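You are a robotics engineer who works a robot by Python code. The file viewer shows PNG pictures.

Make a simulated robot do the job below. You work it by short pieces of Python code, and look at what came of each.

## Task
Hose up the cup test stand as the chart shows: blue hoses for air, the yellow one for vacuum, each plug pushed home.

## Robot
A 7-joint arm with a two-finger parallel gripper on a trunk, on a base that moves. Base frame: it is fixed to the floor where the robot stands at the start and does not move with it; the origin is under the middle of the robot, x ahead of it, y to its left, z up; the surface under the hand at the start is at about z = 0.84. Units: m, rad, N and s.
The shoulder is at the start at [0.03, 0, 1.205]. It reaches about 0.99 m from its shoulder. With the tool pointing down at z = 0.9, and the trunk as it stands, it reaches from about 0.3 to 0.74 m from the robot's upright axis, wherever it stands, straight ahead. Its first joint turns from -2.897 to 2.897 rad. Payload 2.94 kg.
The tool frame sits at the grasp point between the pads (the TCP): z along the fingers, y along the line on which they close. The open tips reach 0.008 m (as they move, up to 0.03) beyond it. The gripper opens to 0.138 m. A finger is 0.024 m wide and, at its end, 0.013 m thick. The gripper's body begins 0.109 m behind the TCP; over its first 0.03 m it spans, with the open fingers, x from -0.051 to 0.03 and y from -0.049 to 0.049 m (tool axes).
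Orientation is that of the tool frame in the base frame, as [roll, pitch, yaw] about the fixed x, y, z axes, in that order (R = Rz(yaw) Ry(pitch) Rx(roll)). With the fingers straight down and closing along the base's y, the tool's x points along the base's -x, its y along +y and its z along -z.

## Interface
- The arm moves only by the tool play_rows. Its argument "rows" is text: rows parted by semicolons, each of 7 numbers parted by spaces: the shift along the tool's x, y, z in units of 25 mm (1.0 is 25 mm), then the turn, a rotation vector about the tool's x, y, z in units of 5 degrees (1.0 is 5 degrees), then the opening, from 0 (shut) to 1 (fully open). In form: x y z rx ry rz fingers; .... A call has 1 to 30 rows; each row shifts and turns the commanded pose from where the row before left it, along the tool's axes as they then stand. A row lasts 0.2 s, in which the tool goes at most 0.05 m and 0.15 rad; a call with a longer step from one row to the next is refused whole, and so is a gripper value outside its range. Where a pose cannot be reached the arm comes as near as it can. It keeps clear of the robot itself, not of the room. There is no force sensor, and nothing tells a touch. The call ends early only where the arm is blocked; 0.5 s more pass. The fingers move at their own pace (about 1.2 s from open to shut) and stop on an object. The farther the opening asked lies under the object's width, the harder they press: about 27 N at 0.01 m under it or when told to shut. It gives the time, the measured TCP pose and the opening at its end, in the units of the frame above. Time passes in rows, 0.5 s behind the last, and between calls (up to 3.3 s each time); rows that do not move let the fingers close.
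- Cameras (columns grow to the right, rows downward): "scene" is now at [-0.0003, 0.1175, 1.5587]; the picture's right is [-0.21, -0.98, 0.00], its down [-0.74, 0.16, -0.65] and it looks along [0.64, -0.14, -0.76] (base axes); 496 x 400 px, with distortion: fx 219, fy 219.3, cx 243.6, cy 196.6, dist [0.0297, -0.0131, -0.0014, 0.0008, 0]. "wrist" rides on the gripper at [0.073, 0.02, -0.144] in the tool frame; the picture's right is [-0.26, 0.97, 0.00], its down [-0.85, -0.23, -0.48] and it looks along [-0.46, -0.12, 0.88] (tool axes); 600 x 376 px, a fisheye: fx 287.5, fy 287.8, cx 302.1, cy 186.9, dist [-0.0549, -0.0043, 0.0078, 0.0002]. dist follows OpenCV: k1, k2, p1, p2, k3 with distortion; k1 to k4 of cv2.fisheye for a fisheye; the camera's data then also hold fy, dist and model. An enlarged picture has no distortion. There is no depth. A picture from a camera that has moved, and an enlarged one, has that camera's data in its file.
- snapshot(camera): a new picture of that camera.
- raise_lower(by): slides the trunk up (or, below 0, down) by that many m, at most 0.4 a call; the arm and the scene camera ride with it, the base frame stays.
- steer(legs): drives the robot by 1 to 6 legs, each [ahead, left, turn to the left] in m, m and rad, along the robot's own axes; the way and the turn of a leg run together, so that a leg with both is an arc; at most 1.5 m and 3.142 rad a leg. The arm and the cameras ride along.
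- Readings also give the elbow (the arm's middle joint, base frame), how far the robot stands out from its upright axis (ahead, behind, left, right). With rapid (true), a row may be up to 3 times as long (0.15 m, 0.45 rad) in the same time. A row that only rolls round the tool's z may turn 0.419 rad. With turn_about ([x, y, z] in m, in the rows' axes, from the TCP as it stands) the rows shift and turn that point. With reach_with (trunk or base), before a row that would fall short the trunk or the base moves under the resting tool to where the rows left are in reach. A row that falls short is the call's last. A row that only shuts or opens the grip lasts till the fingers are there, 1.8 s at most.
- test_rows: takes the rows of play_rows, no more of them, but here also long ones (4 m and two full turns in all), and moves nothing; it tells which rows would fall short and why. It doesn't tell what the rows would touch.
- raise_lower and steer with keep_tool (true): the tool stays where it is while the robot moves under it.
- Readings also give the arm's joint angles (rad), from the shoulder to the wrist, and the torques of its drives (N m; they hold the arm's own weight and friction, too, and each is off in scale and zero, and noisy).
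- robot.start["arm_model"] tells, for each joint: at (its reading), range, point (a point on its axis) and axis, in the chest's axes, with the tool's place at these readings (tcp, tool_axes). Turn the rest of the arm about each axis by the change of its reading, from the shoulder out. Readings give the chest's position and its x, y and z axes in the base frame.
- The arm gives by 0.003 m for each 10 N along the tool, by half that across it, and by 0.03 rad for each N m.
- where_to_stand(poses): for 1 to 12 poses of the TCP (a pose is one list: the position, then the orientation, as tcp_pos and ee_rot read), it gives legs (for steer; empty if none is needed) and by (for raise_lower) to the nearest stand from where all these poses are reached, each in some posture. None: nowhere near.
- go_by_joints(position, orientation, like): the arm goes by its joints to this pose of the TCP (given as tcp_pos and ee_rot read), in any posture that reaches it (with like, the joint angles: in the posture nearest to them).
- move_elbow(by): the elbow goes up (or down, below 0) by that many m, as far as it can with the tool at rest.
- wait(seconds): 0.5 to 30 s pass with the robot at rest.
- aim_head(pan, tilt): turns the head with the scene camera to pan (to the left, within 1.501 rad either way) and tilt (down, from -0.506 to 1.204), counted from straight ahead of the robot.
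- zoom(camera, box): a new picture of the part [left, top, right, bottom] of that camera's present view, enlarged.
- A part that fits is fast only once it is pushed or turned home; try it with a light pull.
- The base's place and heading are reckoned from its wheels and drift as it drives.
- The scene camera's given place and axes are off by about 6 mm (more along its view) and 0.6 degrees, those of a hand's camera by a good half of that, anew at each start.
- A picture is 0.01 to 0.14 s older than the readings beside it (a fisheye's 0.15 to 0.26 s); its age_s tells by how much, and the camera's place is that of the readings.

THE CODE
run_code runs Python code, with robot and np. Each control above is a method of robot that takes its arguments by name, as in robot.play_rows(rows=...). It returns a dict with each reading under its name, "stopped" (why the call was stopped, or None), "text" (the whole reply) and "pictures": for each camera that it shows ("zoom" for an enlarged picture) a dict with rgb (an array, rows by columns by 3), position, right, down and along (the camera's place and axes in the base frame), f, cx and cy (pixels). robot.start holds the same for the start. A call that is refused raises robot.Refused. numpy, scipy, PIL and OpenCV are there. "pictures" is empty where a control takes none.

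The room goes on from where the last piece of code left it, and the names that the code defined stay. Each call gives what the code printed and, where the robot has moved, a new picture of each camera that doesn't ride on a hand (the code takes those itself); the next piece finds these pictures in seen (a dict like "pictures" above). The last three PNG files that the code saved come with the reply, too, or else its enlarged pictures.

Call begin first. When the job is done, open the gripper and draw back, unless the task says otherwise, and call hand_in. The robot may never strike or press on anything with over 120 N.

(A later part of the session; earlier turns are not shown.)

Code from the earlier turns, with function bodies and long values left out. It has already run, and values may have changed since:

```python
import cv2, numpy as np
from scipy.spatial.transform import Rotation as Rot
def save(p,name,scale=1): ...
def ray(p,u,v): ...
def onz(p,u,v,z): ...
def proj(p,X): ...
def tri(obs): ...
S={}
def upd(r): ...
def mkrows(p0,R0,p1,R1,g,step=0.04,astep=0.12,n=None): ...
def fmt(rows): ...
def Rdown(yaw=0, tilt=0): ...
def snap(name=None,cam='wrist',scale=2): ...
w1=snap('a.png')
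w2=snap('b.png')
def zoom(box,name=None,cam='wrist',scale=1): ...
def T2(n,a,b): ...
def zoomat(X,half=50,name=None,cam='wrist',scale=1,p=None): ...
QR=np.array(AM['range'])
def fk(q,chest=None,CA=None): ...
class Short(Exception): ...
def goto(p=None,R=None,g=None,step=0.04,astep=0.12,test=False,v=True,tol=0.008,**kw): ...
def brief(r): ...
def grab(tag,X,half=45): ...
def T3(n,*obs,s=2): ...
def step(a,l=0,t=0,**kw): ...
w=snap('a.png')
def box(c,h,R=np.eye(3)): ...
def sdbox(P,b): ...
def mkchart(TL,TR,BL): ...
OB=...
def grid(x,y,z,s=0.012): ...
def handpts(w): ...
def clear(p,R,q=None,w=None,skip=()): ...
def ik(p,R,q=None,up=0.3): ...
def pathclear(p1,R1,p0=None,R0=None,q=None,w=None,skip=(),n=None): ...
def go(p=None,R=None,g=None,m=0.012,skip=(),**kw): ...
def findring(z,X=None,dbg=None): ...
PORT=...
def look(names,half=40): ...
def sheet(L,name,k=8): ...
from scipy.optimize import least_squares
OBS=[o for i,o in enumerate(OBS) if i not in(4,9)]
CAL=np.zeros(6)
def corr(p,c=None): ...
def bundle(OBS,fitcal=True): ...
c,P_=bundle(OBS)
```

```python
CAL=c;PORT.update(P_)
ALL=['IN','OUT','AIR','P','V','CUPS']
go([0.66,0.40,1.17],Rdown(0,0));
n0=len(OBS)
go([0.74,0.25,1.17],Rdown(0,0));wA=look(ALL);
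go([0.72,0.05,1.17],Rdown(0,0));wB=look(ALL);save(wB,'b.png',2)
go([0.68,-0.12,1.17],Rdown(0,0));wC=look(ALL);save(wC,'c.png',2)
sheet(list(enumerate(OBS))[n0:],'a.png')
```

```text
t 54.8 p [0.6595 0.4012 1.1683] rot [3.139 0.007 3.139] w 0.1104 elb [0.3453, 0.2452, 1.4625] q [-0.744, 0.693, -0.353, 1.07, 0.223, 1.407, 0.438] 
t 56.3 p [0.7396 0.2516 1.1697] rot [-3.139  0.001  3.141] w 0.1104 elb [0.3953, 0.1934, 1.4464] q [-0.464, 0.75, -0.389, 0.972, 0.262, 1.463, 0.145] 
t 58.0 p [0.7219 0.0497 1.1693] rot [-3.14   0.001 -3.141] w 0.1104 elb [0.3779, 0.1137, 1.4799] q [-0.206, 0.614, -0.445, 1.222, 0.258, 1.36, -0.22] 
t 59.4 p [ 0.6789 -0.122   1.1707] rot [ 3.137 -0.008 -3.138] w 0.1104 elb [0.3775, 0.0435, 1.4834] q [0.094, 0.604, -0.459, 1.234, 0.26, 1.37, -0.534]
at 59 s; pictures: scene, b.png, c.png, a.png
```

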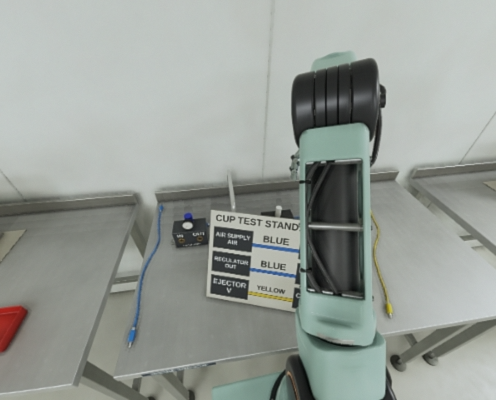

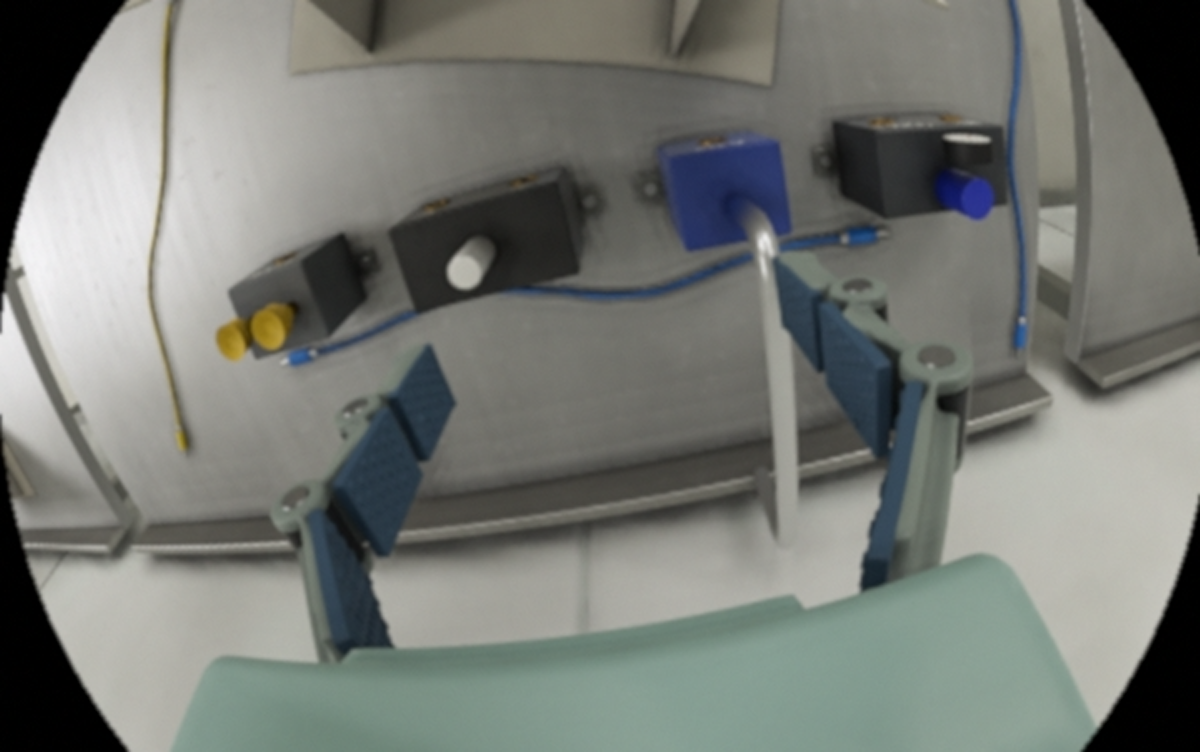

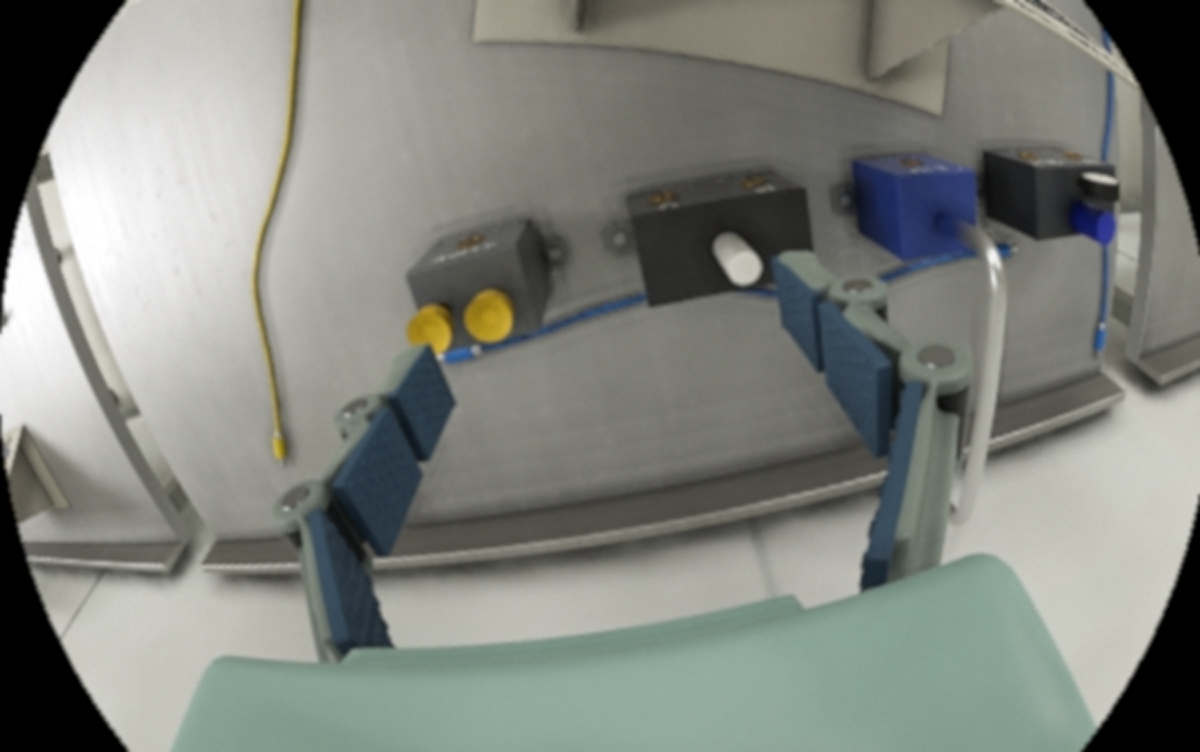

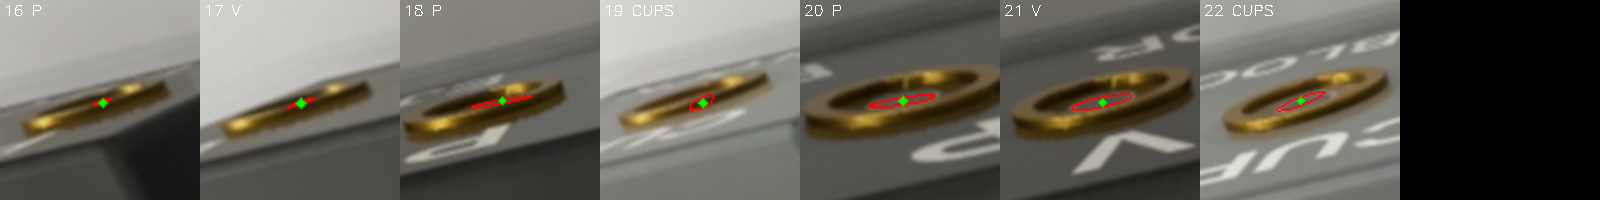

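```python
OBS=OBS[:16]+OBS[20:22]
def T3(n,*obs,s=2):
    X,e=tri([(corr(p),u/s,v/s) for p,u,v in obs]);print(n,X,np.round(e,4));return X
T3('pipe base',(wB,741,208),(wC,947,226))
T3('pipe bend',(wB,764,243),(wC,992,258))
T3('pipe end',(wB,786,540),(wC,961,520))
T3('sil top',(wB,466,272),(wC,745,267))
T3('cupL',(wB,270,328),(wC,488,316))
T3('cupR',(wB,232,342),(wC,428,328))
T3('knob',(wB,977,200),(wC,1105,228))
T3('gauge',(wB,967,139),(wC,1101,178))
T3('air TFR',(wB,666,156),(wC,895,170))
T3('air TFL',(wB,780,140),(wC,975,172))
T3('air TBR',(wB,687,248),(wC,903,257))
T3('ej TFR',(wB,391,230),(wC,630,215))
T3('ej TBR',(wB,418,312),(wC,650,304))
T3('base L',(wB,771,86),(wC,941,115))
T3('base R',(wB,291,73),(wC,474,42))
T3('gus L',(wB,676,56),(wC,872,78))
T3('gus R',(wB,372,52),(wC,581,30))
T3('b2 L',(wB,862,236),(wC,1005,249))
T3('b2 R',(wB,298,358),(wC,459,355))
T3('y far',(wB,182,440),(wC,280,447))
T3('b1 far',(wB,1020,335),(wC,1101,339))
n0=len(OBS)
go([0.66,-0.30,1.17],Rdown(0,0))
go([0.60,-0.32,0.99],Rdown(0.4,0.0));w=look(ALL);save(w,'b.png',2)
go([0.63,-0.30,0.98],Rdown(0.6,0.2));w=look(ALL)
go([0.64,-0.22,0.96],Rdown(0.3,0.0));w=look(ALL);save(w,'c.png',2)
sheet(list(enumerate(OBS))[n0:],'a.png')
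```

```text
pipe base [0.7513 0.1372 0.9343] [0.0005 0.0005]
pipe bend [0.7561 0.1347 1.0021] [0.0003 0.0003]
pipe end [0.9927 0.1212 1.0092] [0.0015 0.0015]
sil top [ 0.7335 -0.0441  0.9791] [0.0001 0.0001]
cupL [ 0.7249 -0.2128  0.9721] [0.0002 0.0002]
cupR [ 0.7219 -0.2564  0.973 ] [0.0013 0.0013]
knob [0.7682 0.3157 0.9646] [0.0001 0.0001]
gauge [0.7229 0.3153 0.9596] [0.0001 0.0001]
air TFR [0.7036 0.0964 0.928 ] [0.0013 0.0013]
air TFL [0.7116 0.176  0.9283] [0.0015 0.0015]
air TBR [0.7717 0.0945 0.9293] [0.0001 0.0001]
ej TFR [ 0.6973 -0.107   0.9228] [0.001 0.001]
ej TBR [ 0.764  -0.1097  0.9269] [0.0005 0.0005]
base L [0.676  0.2033 0.8413] [0.0002 0.0002]
base R [ 0.5293 -0.1892  0.8417] [0.0013 0.0013]
gus L [0.6354 0.1313 0.8455] [0.0004 0.0004]
gus R [ 0.55   -0.1037  0.8504] [0.0004 0.0004]
b2 L [0.8114 0.2508 0.8713] [0.0012 0.0012]
b2 R [ 0.7893 -0.2881  0.8615] [0.0005 0.0005]
y far [ 0.839  -0.5509  0.8554] [0. 0.]
b1 far [0.9687 0.4584 0.8533] [0.0006 0.0006]
t 60.8 p [ 0.6617 -0.2994  1.172 ] rot [ 3.141  0.    -3.137] w 0.1104 elb [0.4056, -0.064, 1.4177] q [0.464, 0.859, -0.459, 0.784, 0.344, 1.555, -0.782] 
t 62.3 p [ 0.6038 -0.324   0.9897] rot [-3.138 -0.002 -2.741] w 0.1104 elb [0.404, -0.0767, 1.4153] q [0.524, 0.878, -0.354, 1.281, 0.314, 1.037, -1.314] 
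t 63.3 p [ 0.6281 -0.296   0.9826] rot [-3.134  0.204 -2.546] w 0.1104 elb [0.3764, -0.0956, 1.4223] q [0.642, 0.84, -0.187, 1.36, 0.419, 0.941, -1.602] 
t 64.5 p [ 0.6378 -0.2196  0.9581] rot [ 3.139 -0.004 -2.838] w 0.1104 elb [0.4216, -0.0185, 1.4211] q [0.312, 0.85, -0.377, 1.454, 0.356, 0.911, -1.089]
at 64 s; pictures: scene, b.png, c.png, a.png
```

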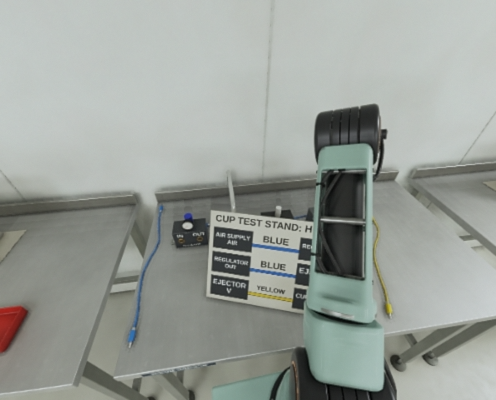

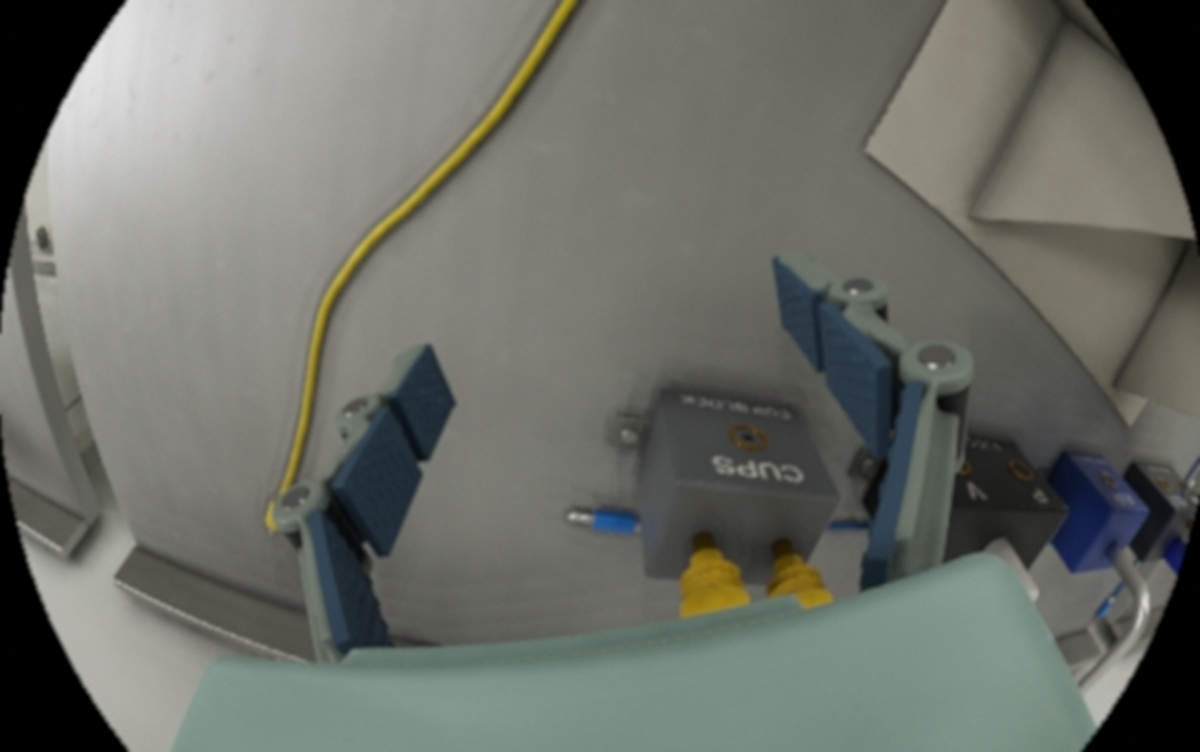

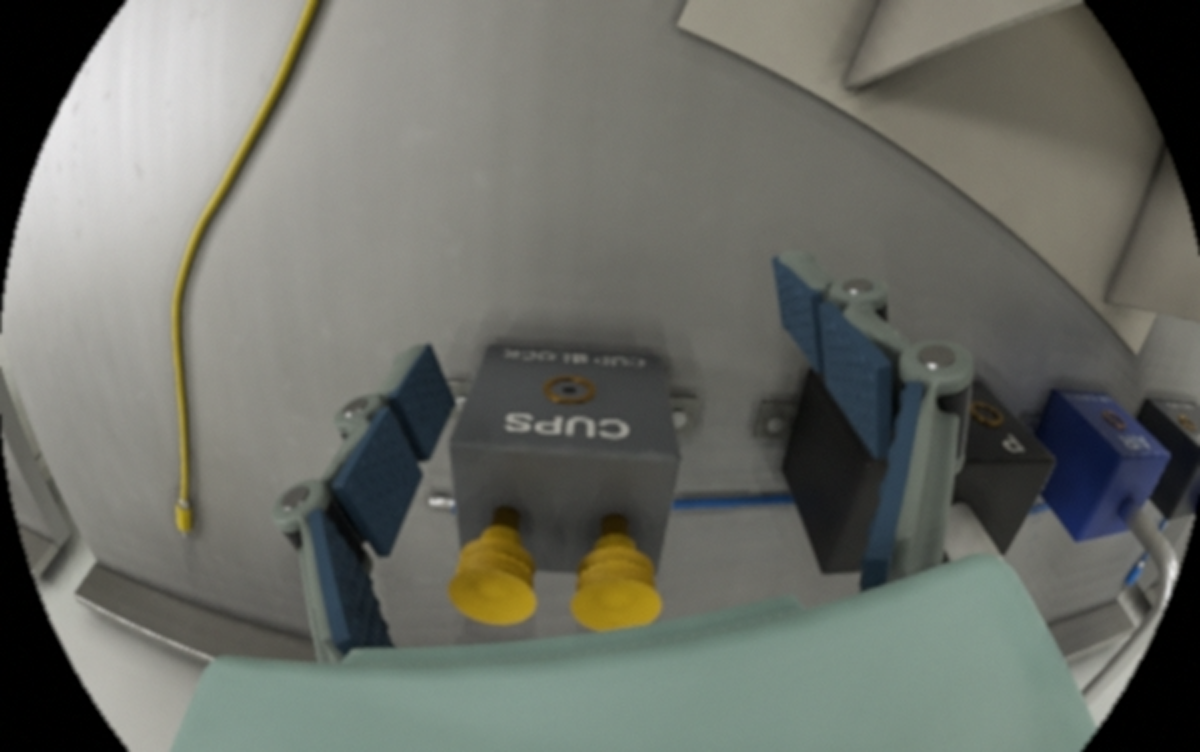

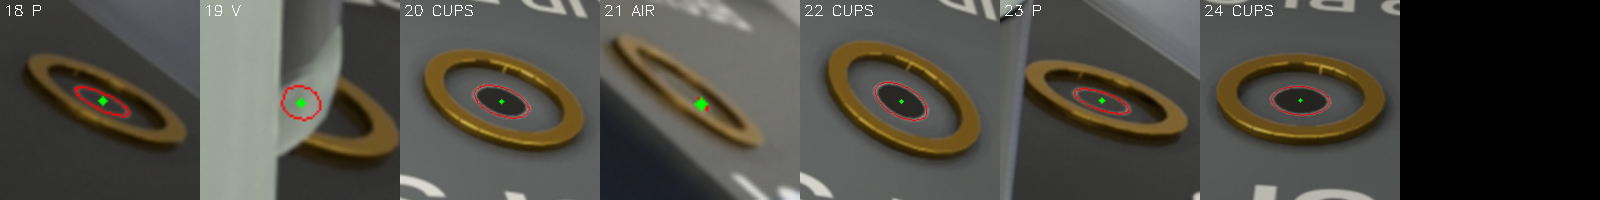

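```python
OBS=[o for i,o in enumerate(OBS) if i not in(19,21)]
wD=w
OB['sil']=box([0.7335,-0.044,0.95],[0.012,0.012,0.031])
OB['pipe']=box([0.745,0.137,0.965],[0.010,0.010,0.045]);OB['pipe2']=box([0.88,0.13,1.008],[0.135,0.014,0.010])
n0=len(OBS)
go([0.64,-0.17,0.97],Rdown(0.0,0.0),g=1.0);w=look(ALL);wE=w
go([0.64,-0.20,0.97],Rdown(0.9,0.1));w=look(ALL);wF=w;save(w,'b.png',2)
go([0.64,-0.20,0.99],Rdown(1.7,0.2));w=look(ALL);wG=w;save(w,'c.png',2)
sheet(list(enumerate(OBS))[n0:],'a.png')
```

```text
t 65.5 p [ 0.6405 -0.1696  0.9689] rot [-3.14   0.002  3.141] w 0.1379 elb [0.4211, 0.023, 1.4371] q [0.171, 0.789, -0.447, 1.56, 0.405, 0.883, -0.756] 
[(-0.0089, 'fing', 'cups', 1.0), (0.0264, 'fing', 'cup', 0.83), (0.033, 'cam', 'chart', 0.0), (0.0527, 'fing', 'ej', 0.0)] 7.4616725277694075e-06 [ 0.4499  0.7712 -0.1775  1.5143  0.2919  0.8752 -1.6615]
Traceback (most recent call last):
  File "code21", line 8, in <module>
    go([0.64,-0.20,0.97],Rdown(0.9,0.1));w=look(ALL);wF=w;save(w,'b.png',2)
    ~~^^^^^^^^^^^^^^^^^^^^^^^^^^^^^^^^^^
  File "code17", line 62, in go
    if c[0][0]<m or e>0.005: print(c[:4],e,q);raise Short('clearance')
                                              ^^^^^^^^^^^^^^^^^^^^^^^^
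Short: clearance
at 65 s; pictures: scene, 159_zoom.png, 160_zoom.png, 161_zoom.png
```

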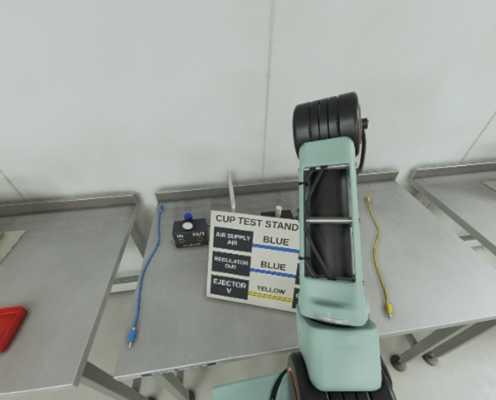

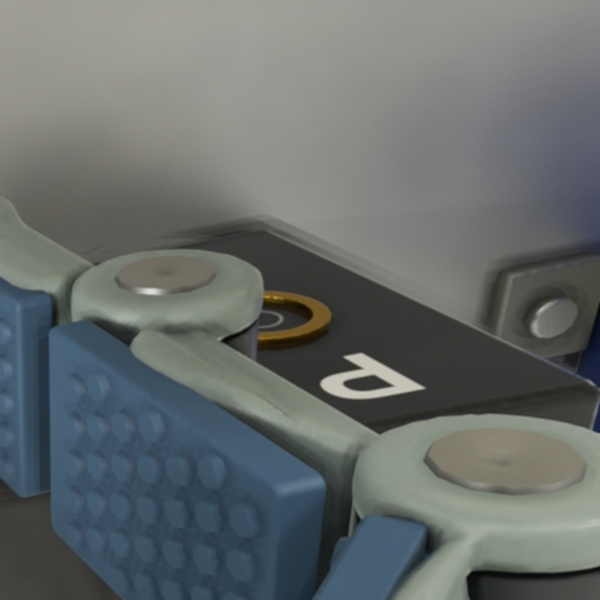

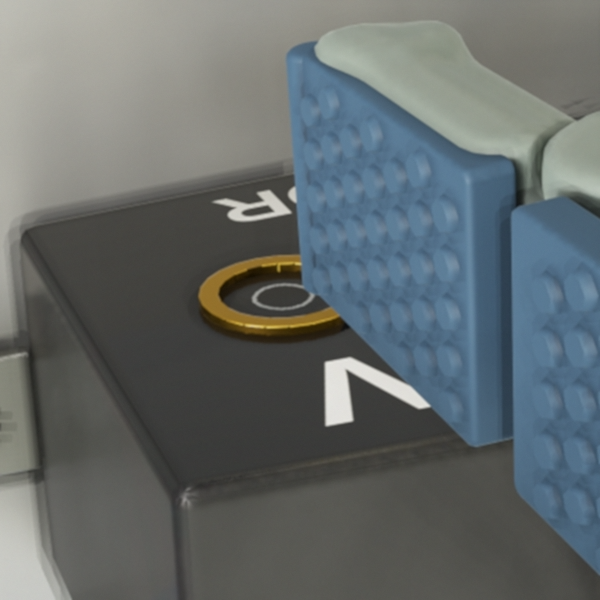

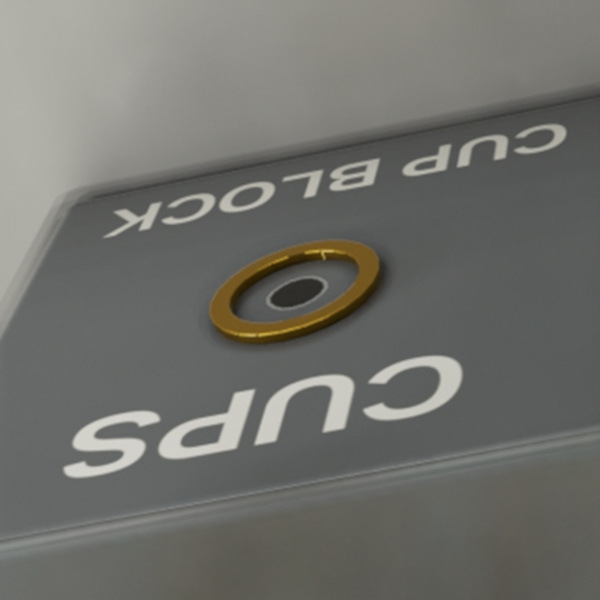

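```python
go([0.64,-0.13,0.975],Rdown(0.0,0.0));w=look(ALL)
go(g=0.3);goto(g=0.3)
go([0.63,-0.16,0.96],Rdown(0.7,0.1));w=look(ALL);wF=w;save(w,'b.png',2)
go([0.63,-0.20,1.0],Rdown(1.9,0.25));w=look(ALL);wG=w;save(w,'c.png',2)
sheet(list(enumerate(OBS))[n0:],'a.png')
```

```text
t 66.2 p [ 0.6409 -0.1317  0.9779] rot [-3.138  0.002 -3.141] w 0.1379 elb [0.4092, 0.0401, 1.4515] q [0.093, 0.738, -0.449, 1.627, 0.393, 0.862, -0.691] 
t 67.4 p [ 0.6429 -0.1329  0.977 ] rot [ 3.135 -0.004  3.141] w 0.042 elb [0.4127, 0.0395, 1.4493] q [0.103, 0.745, -0.443, 1.614, 0.394, 0.878, -0.695] 
t 67.7 p [ 0.6428 -0.1329  0.9769] rot [ 3.135 -0.004  3.141] w 0.042 elb [0.4127, 0.0395, 1.4493] q [0.103, 0.745, -0.443, 1.614, 0.394, 0.878, -0.695] 
t 69.4 p [ 0.6288 -0.1594  0.9609] rot [-3.14   0.104 -2.437] w 0.042 elb [0.3915, -0.0163, 1.4593] q [0.356, 0.712, -0.22, 1.676, 0.351, 0.761, -1.473] 
t 71.9 p [ 0.6288 -0.1989  0.9992] rot [ 3.134  0.246 -1.242] w 0.042 elb [0.3846, -0.0931, 1.4169] q [0.648, 0.852, 0.079, 1.278, 0.091, 1.215, -2.522]
at 72 s; pictures: scene, b.png, c.png, a.png
```

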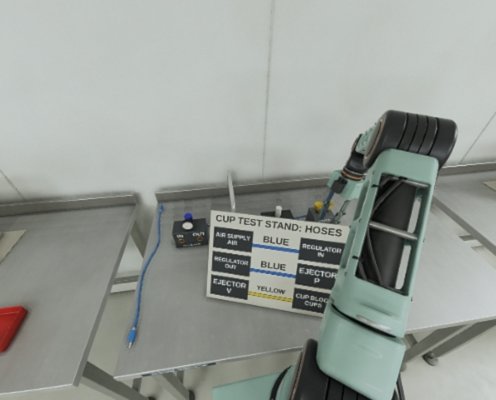

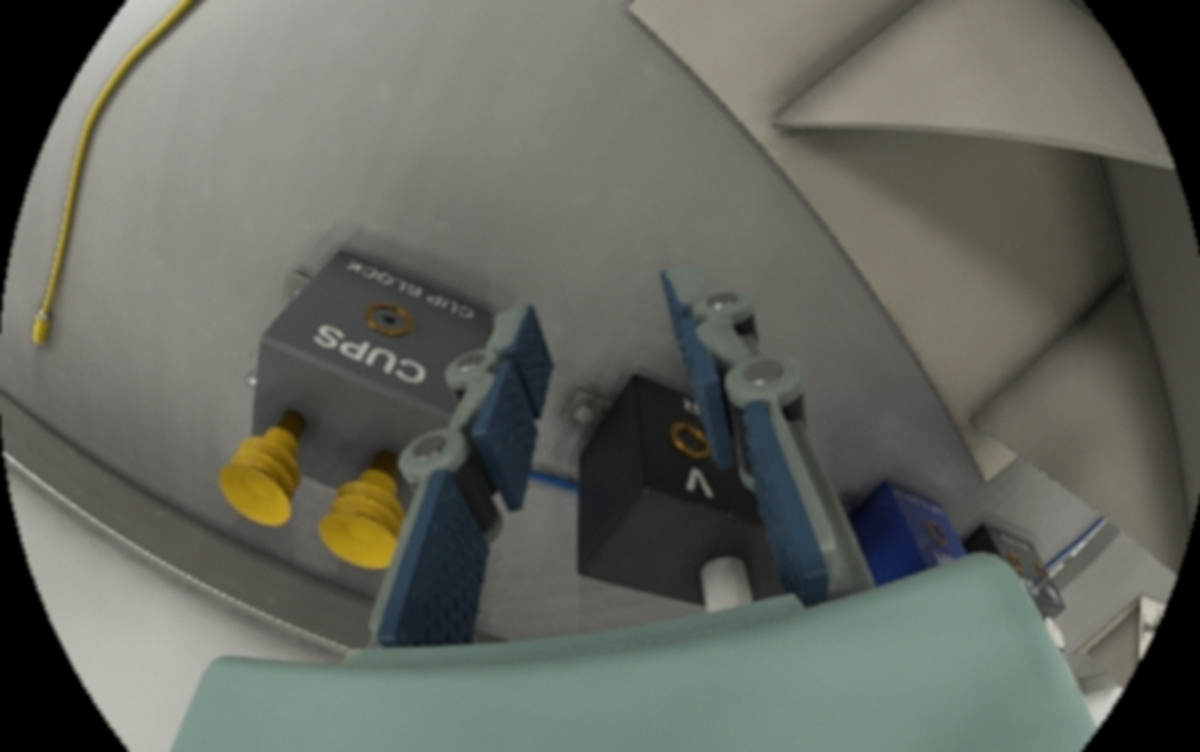

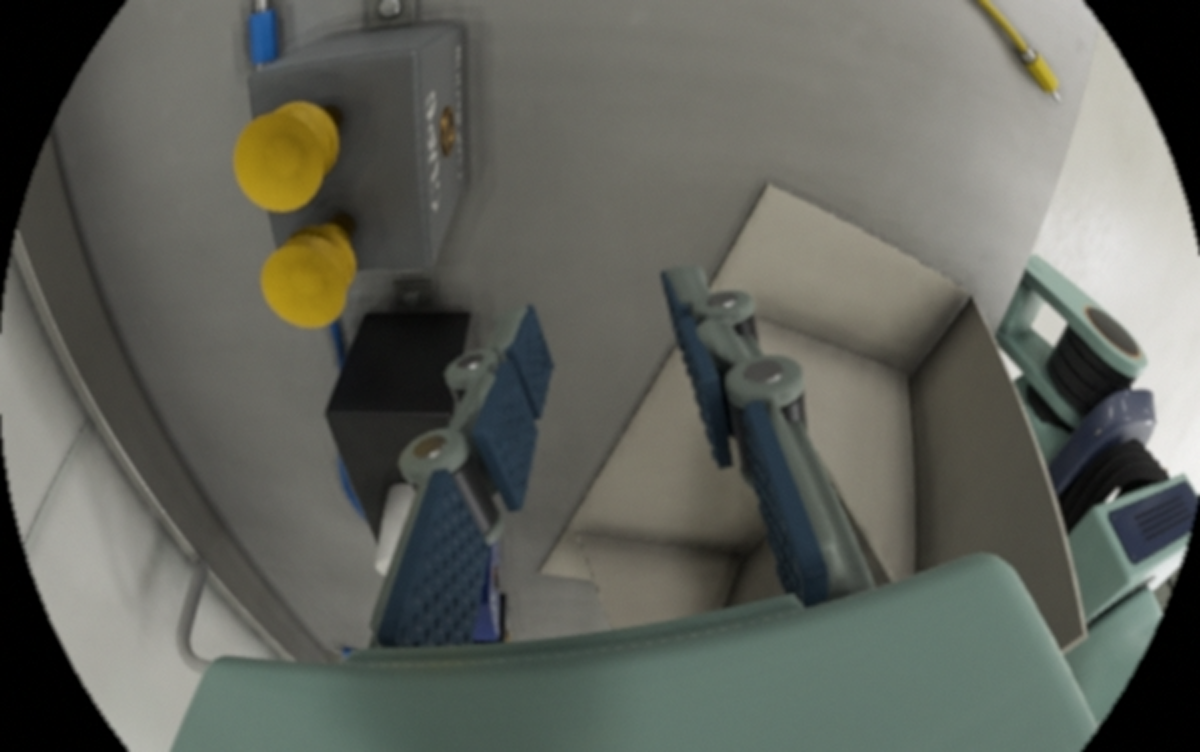

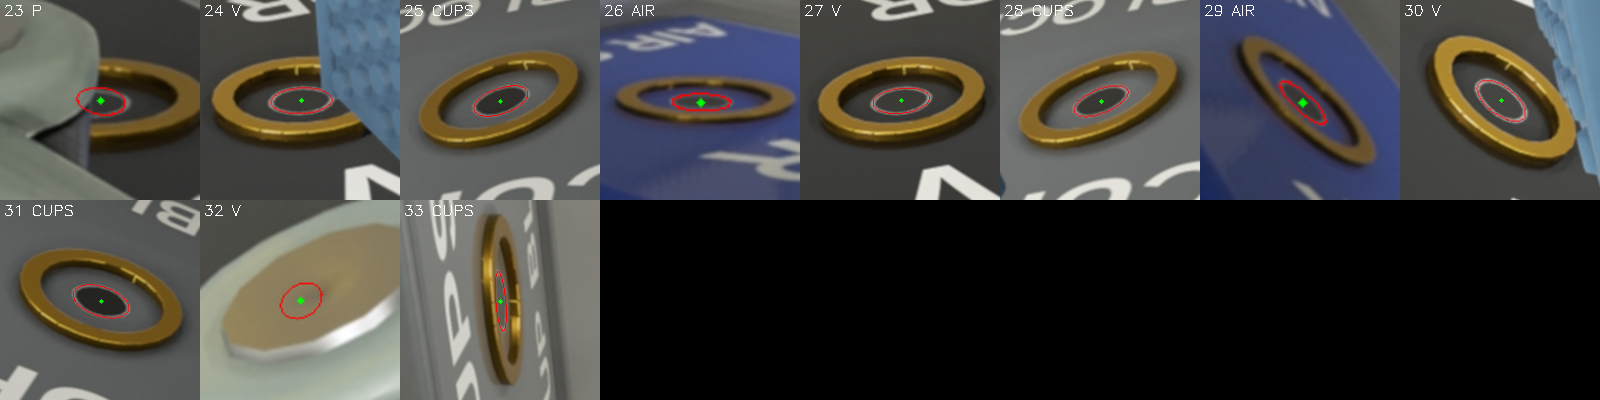

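```python
OBS=[o for i,o in enumerate(OBS) if i not in(23,32)]
CAL,P_=bundle(OBS);PORT.update(P_)
Pm=np.array([PORT[n] for n in ALL]);k=np.polyfit(Pm[:,1],Pm[:,0],1);print(k,Pm[:,0]-np.polyval(k,Pm[:,1]),np.degrees(np.arctan(k[0])))
T3('gusR tip',(wF,778,123),(wD,850,88))
T3('gusL tip',(wF,975,420),(wD,1108,300),(wG,577,533))
T3('chart TR',(wG,1085,635),(w2,327,86))
T3('chart BR',(wG,971,297),(w1,237,92))
go([0.55,-0.36,1.02],Rdown(1.9,0.0),g=0.4)
go([0.40,-0.32,0.97],Rdown(1.9,0.0))
w=snap('a.png')
```

```text
cal [ 0.0021  0.004  -0.0027  0.0046 -0.0027 -0.0008] sd [0.0008 0.0011 0.0011 0.0024 0.0029 0.001 ]
res [2.3 0.9 1.9 1.1 1.8 2.1 2.4 0.9 0.5 1.9 0.6 2.7 2.4 0.7 0.4 0.4 0.6 1.5
 1.2 1.9 3.6 1.5 2.4 2.  1.6 0.6 3.4 5.2 1.2 0.7 0.9 0.2]
AIR [0.704  0.1392 0.8895] [0.0005 0.0009 0.0013]
CUPS [ 0.6888 -0.231   0.891 ] [0.0004 0.0004 0.0014]
IN [0.7123 0.3546 0.89  ] [0.0006 0.0005 0.0012]
OUT [0.7097 0.2821 0.8884] [0.0008 0.0009 0.0015]
P [ 0.6997 -0.0056  0.8886] [0.0008 0.001  0.0018]
V [ 0.6975 -0.0763  0.8857] [0.0009 0.0008 0.0019]
[0.0383 0.699 ] [-0.0003 -0.0002 -0.0004  0.0009  0.0014 -0.0014] 2.19576944596835
gusR tip [ 0.5452 -0.1026  0.837 ] [0.0007 0.0007]
gusL tip [0.622  0.095  0.8745] [0.0025 0.0026 0.0028]
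chart TR [ 0.4867 -0.1776  1.1064] [0.0048 0.0048]
chart BR [ 0.3378 -0.1258  0.8357] [0.006 0.006]
t 73.3 p [ 0.5489 -0.3613  1.0229] rot [-3.134  0.006 -1.244] w 0.055 elb [0.3324, -0.1241, 1.4382] q [0.84, 0.777, -0.007, 1.318, 0.016, 1.047, -2.744] 
t 74.8 p [ 0.4005 -0.3195  0.9684] rot [ 3.138 -0.01  -1.244] w 0.055 elb [0.2498, -0.1204, 1.4906] q [1.117, 0.576, 0.133, 1.888, -0.122, 0.677, -2.805]
at 75 s; pictures: scene, a.png
```

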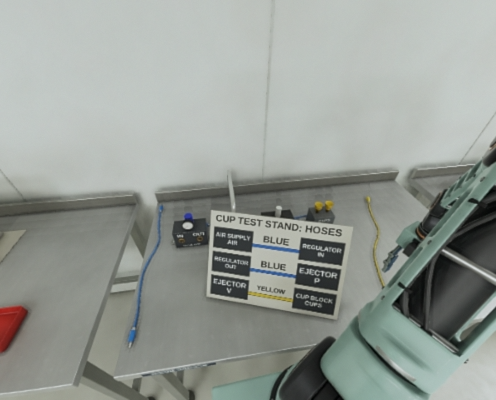

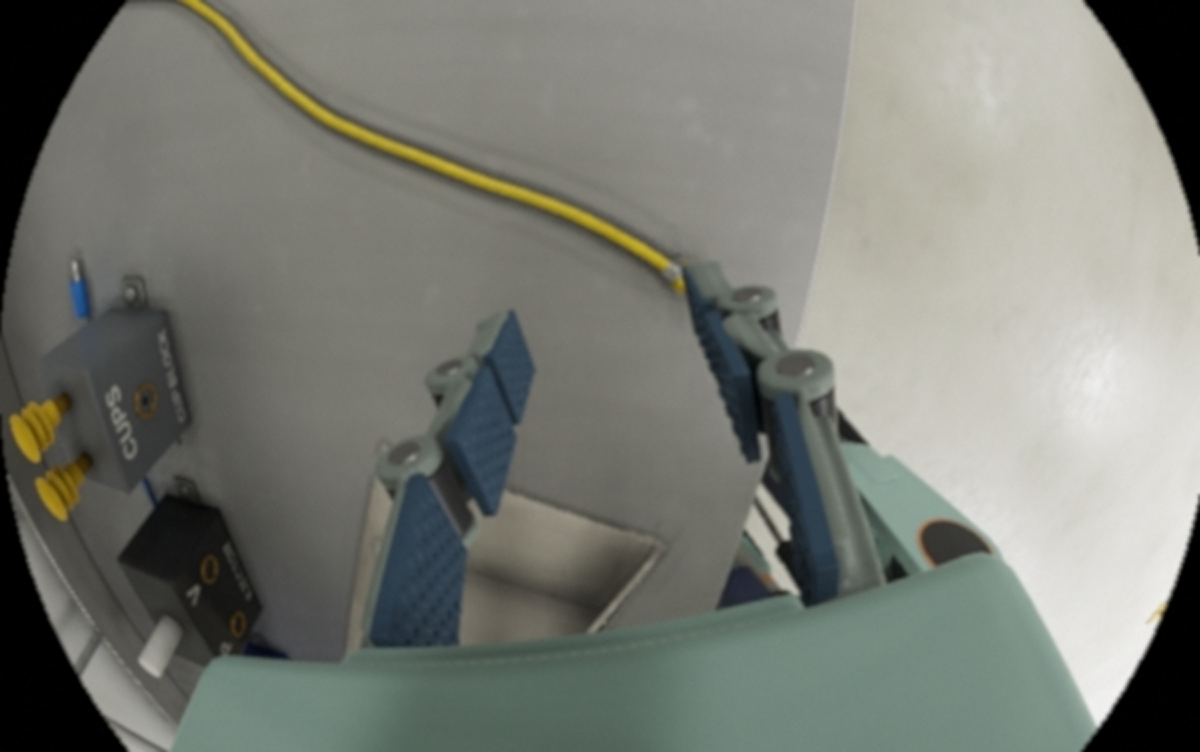

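```python
Ms=[o['R'].T@np.stack([o['z']['right'],o['z']['down'],o['z']['along']],1) for o in OBS]
Mt=Rot.from_matrix(Ms).mean().as_matrix();ct=np.mean([o['R'].T@(o['z']['position']-o['p']) for o in OBS],0);print(Mt,ct)
def intool(p):
    d=dict(p);d['position']=ct;d['right'],d['down'],d['along']=Mt.T;return corr(d)
def onplane(p,u,v,ax,val):
    o,d=ray(p,u,v);return o+d*(val-o[ax])/d[ax]
print(intool(w)['position'])
for ww,uv,uv2 in [(0.138,(828,260),(384,369)),(0.11,(774,258),(429,344)),(0.055,(684,268),(513,310)),(0.042,(662,272),(531,305)),(0.0193,(628,283),(562,297))]:
    print(ww,onplane(intool(w),uv[0]/2,uv[1]/2,0,0.012),onplane(intool(w),uv2[0]/2,uv2[1]/2,0,0.012))
def findbody(z,col,X=None):
    im=z['rgb'].astype(int)
    m=((im[...,0]-im[...,2]>70)&(im[...,1]-im[...,2]>55)) if col=='y' else ((im[...,2]-im[...,0]>85))
    return m.astype(np.uint8)
YP=np.array([0.345,-0.30,0.85]);views=[]
for p_,R_ in [([0.38,-0.33,0.95],Rdown(1.0)),([0.36,-0.31,0.95],Rdown(-0.44)),([0.34,-0.28,0.95],Rdown(-1.8))]:
    go(p_,R_,g=0.6);w=snap();z=zoomat(YP,50,p=w);views.append(z)
save(np.hstack([z['rgb'] for z in views]),'a.png')
```

```text
[[-0.2623 -0.8488 -0.4591]
 [ 0.965  -0.2303 -0.1255]
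 [ 0.0008 -0.476   0.8795]] [ 0.0727  0.0198 -0.1446]
[ 0.07    0.0212 -0.1488]
0.138 [0.012  0.0709 0.0001] [ 0.012  -0.067   0.0019]
0.11 [0.012  0.0573 0.0112] [ 0.012  -0.0536  0.0125]
0.055 [0.012  0.0304 0.0207] [ 0.012  -0.0258  0.0223]
0.042 [0.012  0.0234 0.0218] [ 0.012  -0.0196  0.0224]
0.0193 [0.012  0.0124 0.0194] [ 0.012  -0.0091  0.0221]
t 76.7 p [ 0.381  -0.3281  0.949 ] rot [-3.14   0.    -2.143] w 0.0828 elb [0.2742, -0.1156, 1.4816] q [0.998, 0.611, -0.075, 1.895, 0.073, 0.637, -2.114] 
t 79.6 p [ 0.3606 -0.3096  0.9487] rot [ 3.137 -0.002  2.696] w 0.0828 elb [0.309, -0.0837, 1.4864] q [0.744, 0.604, -0.412, 1.983, 0.393, 0.637, -0.962] 
t 82.4 p [ 0.3392 -0.2812  0.9503] rot [ 3.141 -0.002  1.343] w 0.0828 elb [0.3443, -0.0456, 1.483] q [0.473, 0.632, -0.744, 2.114, 0.709, 0.665, 0.099]
at 82 s; pictures: scene, a.png
```

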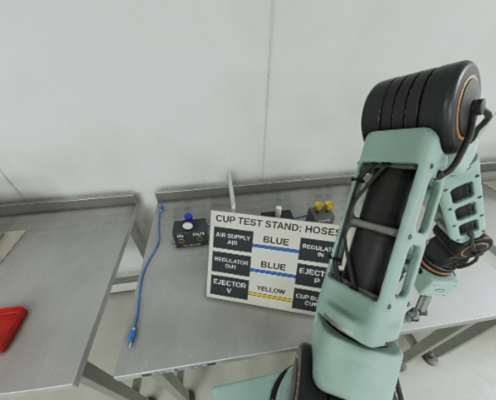

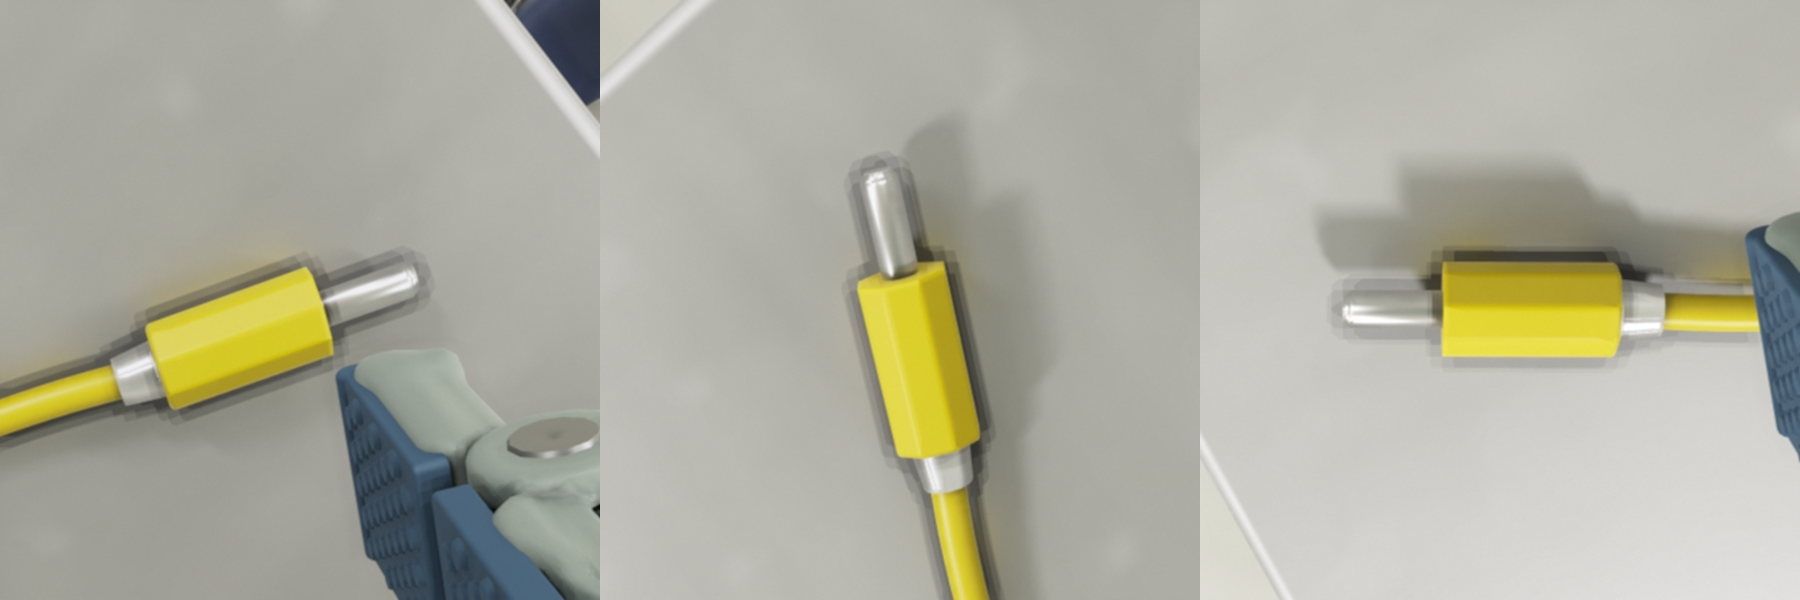

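```python
from scipy import ndimage as ndi
def colscore(z,col):
    im=z['rgb'].astype(float);s=im.sum(2)+30
    return ((im[...,0]+im[...,1])/2-im[...,2])/s if col=='y' else (im[...,2]-im[...,0])/s
def bodycontour(z,col,X,k=None):
    z=corr(z);sc=colscore(z,col);thr=0.14 if col=='y' else 0.17
    m=(sc>thr).astype(np.uint8)
    dist=np.linalg.norm(X-z['position']);k=int(0.0105*z['f']/dist)|1
    o=cv2.morphologyEx(m,cv2.MORPH_OPEN,cv2.getStructuringElement(cv2.MORPH_ELLIPSE,(k,k)))
    n,lab,st,ce=cv2.connectedComponentsWithStats(o);c0=proj(z,X)[0]
    i=1+np.argmin(np.linalg.norm(ce[1:]-c0,axis=1))
    kk=int(k*0.35)|1
    mm=m&cv2.dilate((lab==i).astype(np.uint8),np.ones((kk*2+1,kk*2+1),np.uint8))
    n,lab2,st,ce=cv2.connectedComponentsWithStats(mm);j=np.bincount(lab2[lab==i]).argmax()
    mm=(lab2==j).astype(np.uint8)
    big=cv2.resize(np.where(cv2.dilate(mm,np.ones((5,5),np.uint8))>0,sc,0).astype(np.float32),None,fx=3,fy=3,interpolation=cv2.INTER_LINEAR)
    C=max(cv2.findContours((big>thr).astype(np.uint8),cv2.RETR_EXTERNAL,cv2.CHAIN_APPROX_NONE)[0],key=len)[:,0].astype(float)
    C=(C+0.5)/3-0.5
    return C[::6]
def plugR(yaw,pitch,roll): return Rot.from_euler('xyz',[roll,pitch,yaw]).as_matrix()
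def prism(N,r,L):
    a=np.arange(N)*2*np.pi/N+np.pi/N+np.pi/2
    ring=np.stack([np.zeros(N),np.cos(a),np.sin(a)],1)*r/np.cos(np.pi/N)
    return np.vstack([ring+[L/2,0,0],ring-[L/2,0,0]])
def sdpoly(V,C):
    from scipy.spatial import ConvexHull
    E=ConvexHull(V).equations;return (C@E[:,:2].T+E[:,2]).max(1)
def fitplug(views,col,X,yaw,N,r=0.008,L=0.032,free=True,zfix=None):
    Cs=[bodycontour(z,col,X) for z in views];Z=[corr(z) for z in views]
    def res(x):
        P=prism(N,x[6],x[7])@plugR(*x[3:6]).T+x[:3]
        out=[sdpoly(proj(z,P),C) for z,C in zip(Z,Cs)]
        pri=[x[4]*(100 if free else 1000),x[5]*(30 if free else 100)]
        if not free: pri+=[(x[6]-r)*1e6,(x[7]-L)*1e6]
        if zfix is not None: pri+=[(x[2]-zfix)*1e5]
        return np.r_[np.concatenate(out),pri]
    s=least_squares(res,np.r_[X,yaw,0,0,r,L],x_scale=[.001]*3+[.05]*3+[.001]*2,loss='soft_l1',f_scale=2)
    return s.x,np.sqrt(np.mean(s.fun**2)),Cs
for N in(6,8):
    x,e,Cs=fitplug(views,'y',YP,2.7,N);print(N,x,e)
    for v in views:
        x1,e1,_=fitplug([v],'y',x[:3],x[3],N,zfix=x[2]);print('   ',x1,e1)
```

```text
6 [ 0.3514 -0.3024  0.8569  2.6464  0.0346  0.0001  0.0067  0.0273] 6.713759274924225
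    [ 0.3502 -0.3022  0.8569  2.6559  0.0029 -0.0235  0.0066  0.0273] 0.4298888664499976
    [ 0.3529 -0.3011  0.8569  2.6628  0.123   0.006   0.0061  0.0276] 1.8749689721310627
    [ 0.3514 -0.3025  0.8569  2.6351  0.0044  0.0287  0.0066  0.0272] 0.7309486443417909
8 [ 0.3515 -0.3023  0.8568  2.6489  0.0518  0.3056  0.0072  0.0273] 6.423626679877319
    [ 0.3502 -0.3022  0.8568  2.652   0.0156  0.0152  0.0068  0.0273] 0.3915117641631369
    [ 0.3529 -0.301   0.8568  2.6601  0.0705 -0.0406  0.0068  0.0271] 1.8694266498598802
    [ 0.3514 -0.3025  0.8568  2.632  -0.003  -0.0029  0.0067  0.0271] 0.6798948732680666
at 82 s; pictures: none, as the robot has not moved
```

```python
YP=np.array([0.351,-0.302,0.852]);PV=[dict(z=z) for z in views]
def pview(X,half=None):
    w=snap();d=np.linalg.norm(X-w['position']);half=half or max(35,int(0.045*287/d))
    return zoomat(X,half,p=w)
poses=[([0.345,-0.29,0.90],Rdown(-1.8)),([0.34,-0.36,0.92],Rdown(-1.8)),([0.43,-0.37,0.96],Rdown(-1.8)),([0.30,-0.40,1.05],Rdown(-1.8)),([0.36,-0.38,1.15],Rdown(-1.8)),
([0.36,-0.36,0.98],Rdown(-2.8)),([0.36,-0.33,0.93],Rdown(-2.8,0.4)),([0.40,-0.36,0.93],Rdown(-0.9,-0.35)),([0.34,-0.31,0.93],Rdown(-0.44,0.5)),([0.42,-0.33,0.92],Rdown(0.2,0.0)),([0.38,-0.34,0.93],Rdown(1.1,0.45)),([0.38,-0.32,0.92],Rdown(1.1,-0.0)),([0.40,-0.34,1.08],Rdown(1.1,0))]
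for p_,R_ in poses:
    try: go(p_,R_,g=0.8,v=False)
    except Short as e: print('skip',p_);continue
    upd(robot.wait(seconds=0.5))
    PV.append(dict(z=pview(YP),p=S['p'].copy(),R=S['R'].copy()))
ims=[cv2.resize(v['z']['rgb'],(300,300)) for v in PV]
while len(ims)%6: ims.append(ims[0]*0)
save(np.vstack([np.hstack(ims[i:i+6]) for i in range(0,len(ims),6)]),'a.png');brief(S['r'])
```

```text
t 109.9 p [ 0.4012 -0.3397  1.0795] rot [-3.141 -0.002 -2.05 ] w 0.1106 elb [0.2418, -0.0786, 1.5169] q [1.045, 0.433, 0.012, 1.735, -0.007, 0.976, -2.117]
at 110 s; pictures: scene, a.png
```

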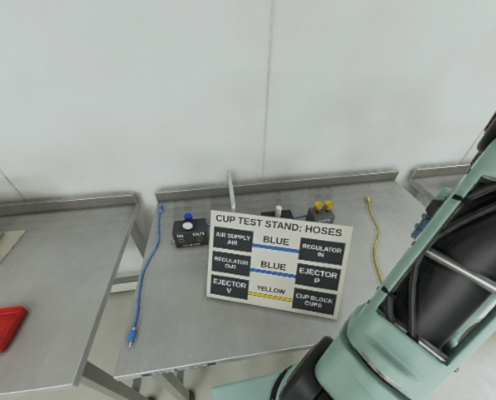

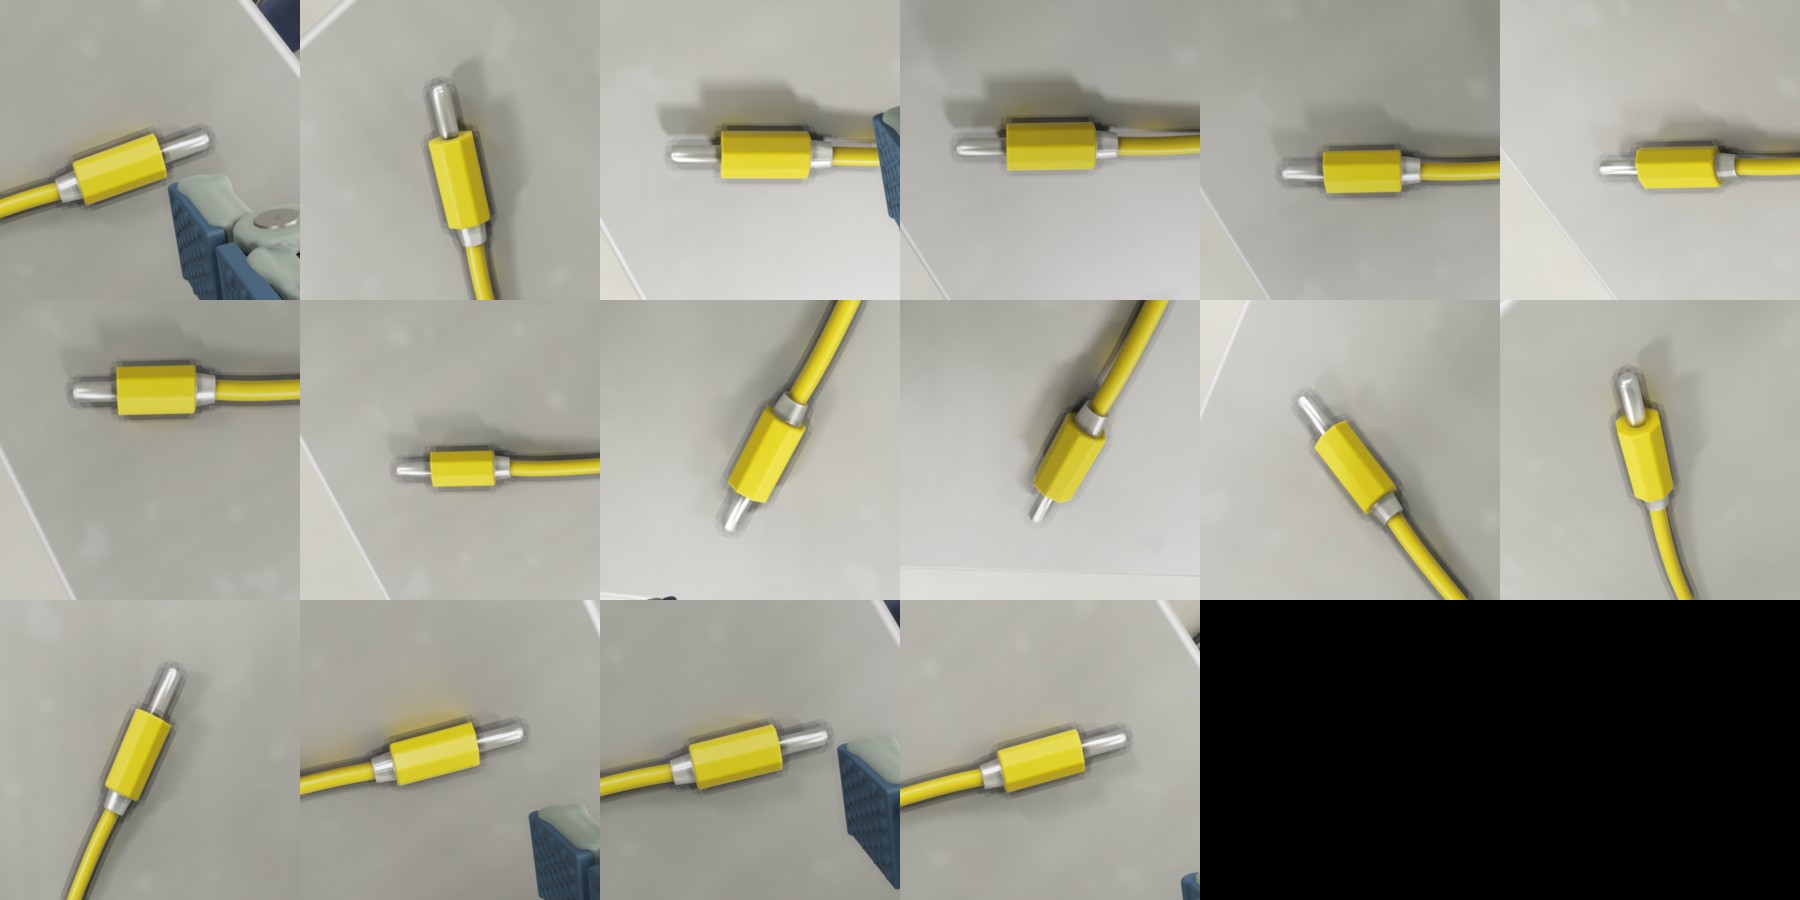

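```python
def chroma(z,col):
    im=z['rgb'].astype(np.float32)
    return (im[...,0]+im[...,1])/2-im[...,2] if col=='y' else im[...,2]-im[...,0]
def bodycontour(z,col,X):
    z=corr(z);sc=chroma(z,col);m0=colscore(z,col)>(0.16 if col=='y' else 0.2)
    dist=np.linalg.norm(X-z['position']);k=int(0.0105*z['f']/dist)|1
    E=lambda k:cv2.getStructuringElement(cv2.MORPH_ELLIPSE,(k,k))
    o=cv2.morphologyEx(m0.astype(np.uint8),cv2.MORPH_OPEN,E(k))
    n,lab,st,ce=cv2.connectedComponentsWithStats(o);c0=proj(z,X)[0]
    i=1+np.argmin(np.linalg.norm(ce[1:]-c0,axis=1))
    reg=cv2.dilate((lab==i).astype(np.uint8),E(int(k*0.6)|1))
    inside=cv2.dilate(sc,E(9));nrm=(sc-8)/np.maximum(inside-8,60)*reg
    big=cv2.resize(nrm.astype(np.float32),None,fx=3,fy=3,interpolation=cv2.INTER_LINEAR)
    C=max(cv2.findContours((big>0.5).astype(np.uint8),cv2.RETR_EXTERNAL,cv2.CHAIN_APPROX_NONE)[0],key=len)[:,0].astype(float)
    return ((C+0.5)/3-0.5)[::6]
def fitone(z,C,X,ang,N,r,L,wa=(1,1,1)):
    zc=corr(z)
    def res(x):
        P=prism(N,r,L)@plugR(*x[3:6]).T+x[:3]
        return np.r_[sdpoly(proj(zc,P),C)+0.17,(x[3:6]-ang)*wa]
    s=least_squares(res,np.r_[X,ang],x_scale=[.001]*3+[.05]*3,loss='soft_l1',f_scale=0.7)
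    return s.x,np.median(np.abs(s.fun))
for v in PV: v['C']=bodycontour(v['z'],'y',YP)
for N,rs in((6,(0.0064,0.0066,0.0068,0.007)),(8,(0.0066,0.0068,0.007,0.0072))):
    for r_ in rs:
        F=[fitone(v['z'],v['C'],YP,np.array([2.645,0,0]),N,r_,0.028,(10,3000,3000)) for v in PV]
        print(N,r_,np.mean([f[1] for f in F]),np.mean([f[0] for f in F],0),np.std([f[0] for f in F],0))
```

```text
6 0.0064 1.0895044100521063 [ 0.3513 -0.3027  0.8464  2.6663 -0.      0.0001] [0.003  0.0017 0.0065 0.0116 0.0001 0.0003]
6 0.0066 1.0118100486848711 [ 0.351  -0.3025  0.8425  2.6654  0.      0.0001] [0.0042 0.0024 0.008  0.0086 0.0001 0.0002]
6 0.0068 1.094734354730428 [ 0.3507 -0.3023  0.8388  2.6632  0.      0.    ] [0.0054 0.0032 0.009  0.0085 0.0001 0.0001]
6 0.007 1.4572416335418377 [ 0.3504 -0.3021  0.8354  2.6645  0.      0.    ] [0.0066 0.004  0.0097 0.0155 0.0001 0.0001]
8 0.0066 1.585734215275909 [ 0.3513 -0.3028  0.8515  2.6643 -0.     -0.    ] [0.0019 0.0014 0.0024 0.0108 0.0001 0.0001]
8 0.0068 0.9070609299247465 [ 0.3513 -0.3028  0.8487  2.6629 -0.     -0.    ] [0.0025 0.0016 0.0026 0.0084 0.0001 0.0001]
8 0.007 0.5184803897328953 [ 0.3511 -0.3026  0.8453  2.6625 -0.     -0.    ] [0.0032 0.0022 0.003  0.008  0.     0.0001]
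8 0.0072 0.7480556439517727 [ 0.3508 -0.3023  0.8414  2.662   0.     -0.    ] [0.0041 0.0029 0.004  0.0087 0.0001 0.0001]
at 110 s; pictures: none, as the robot has not moved
```

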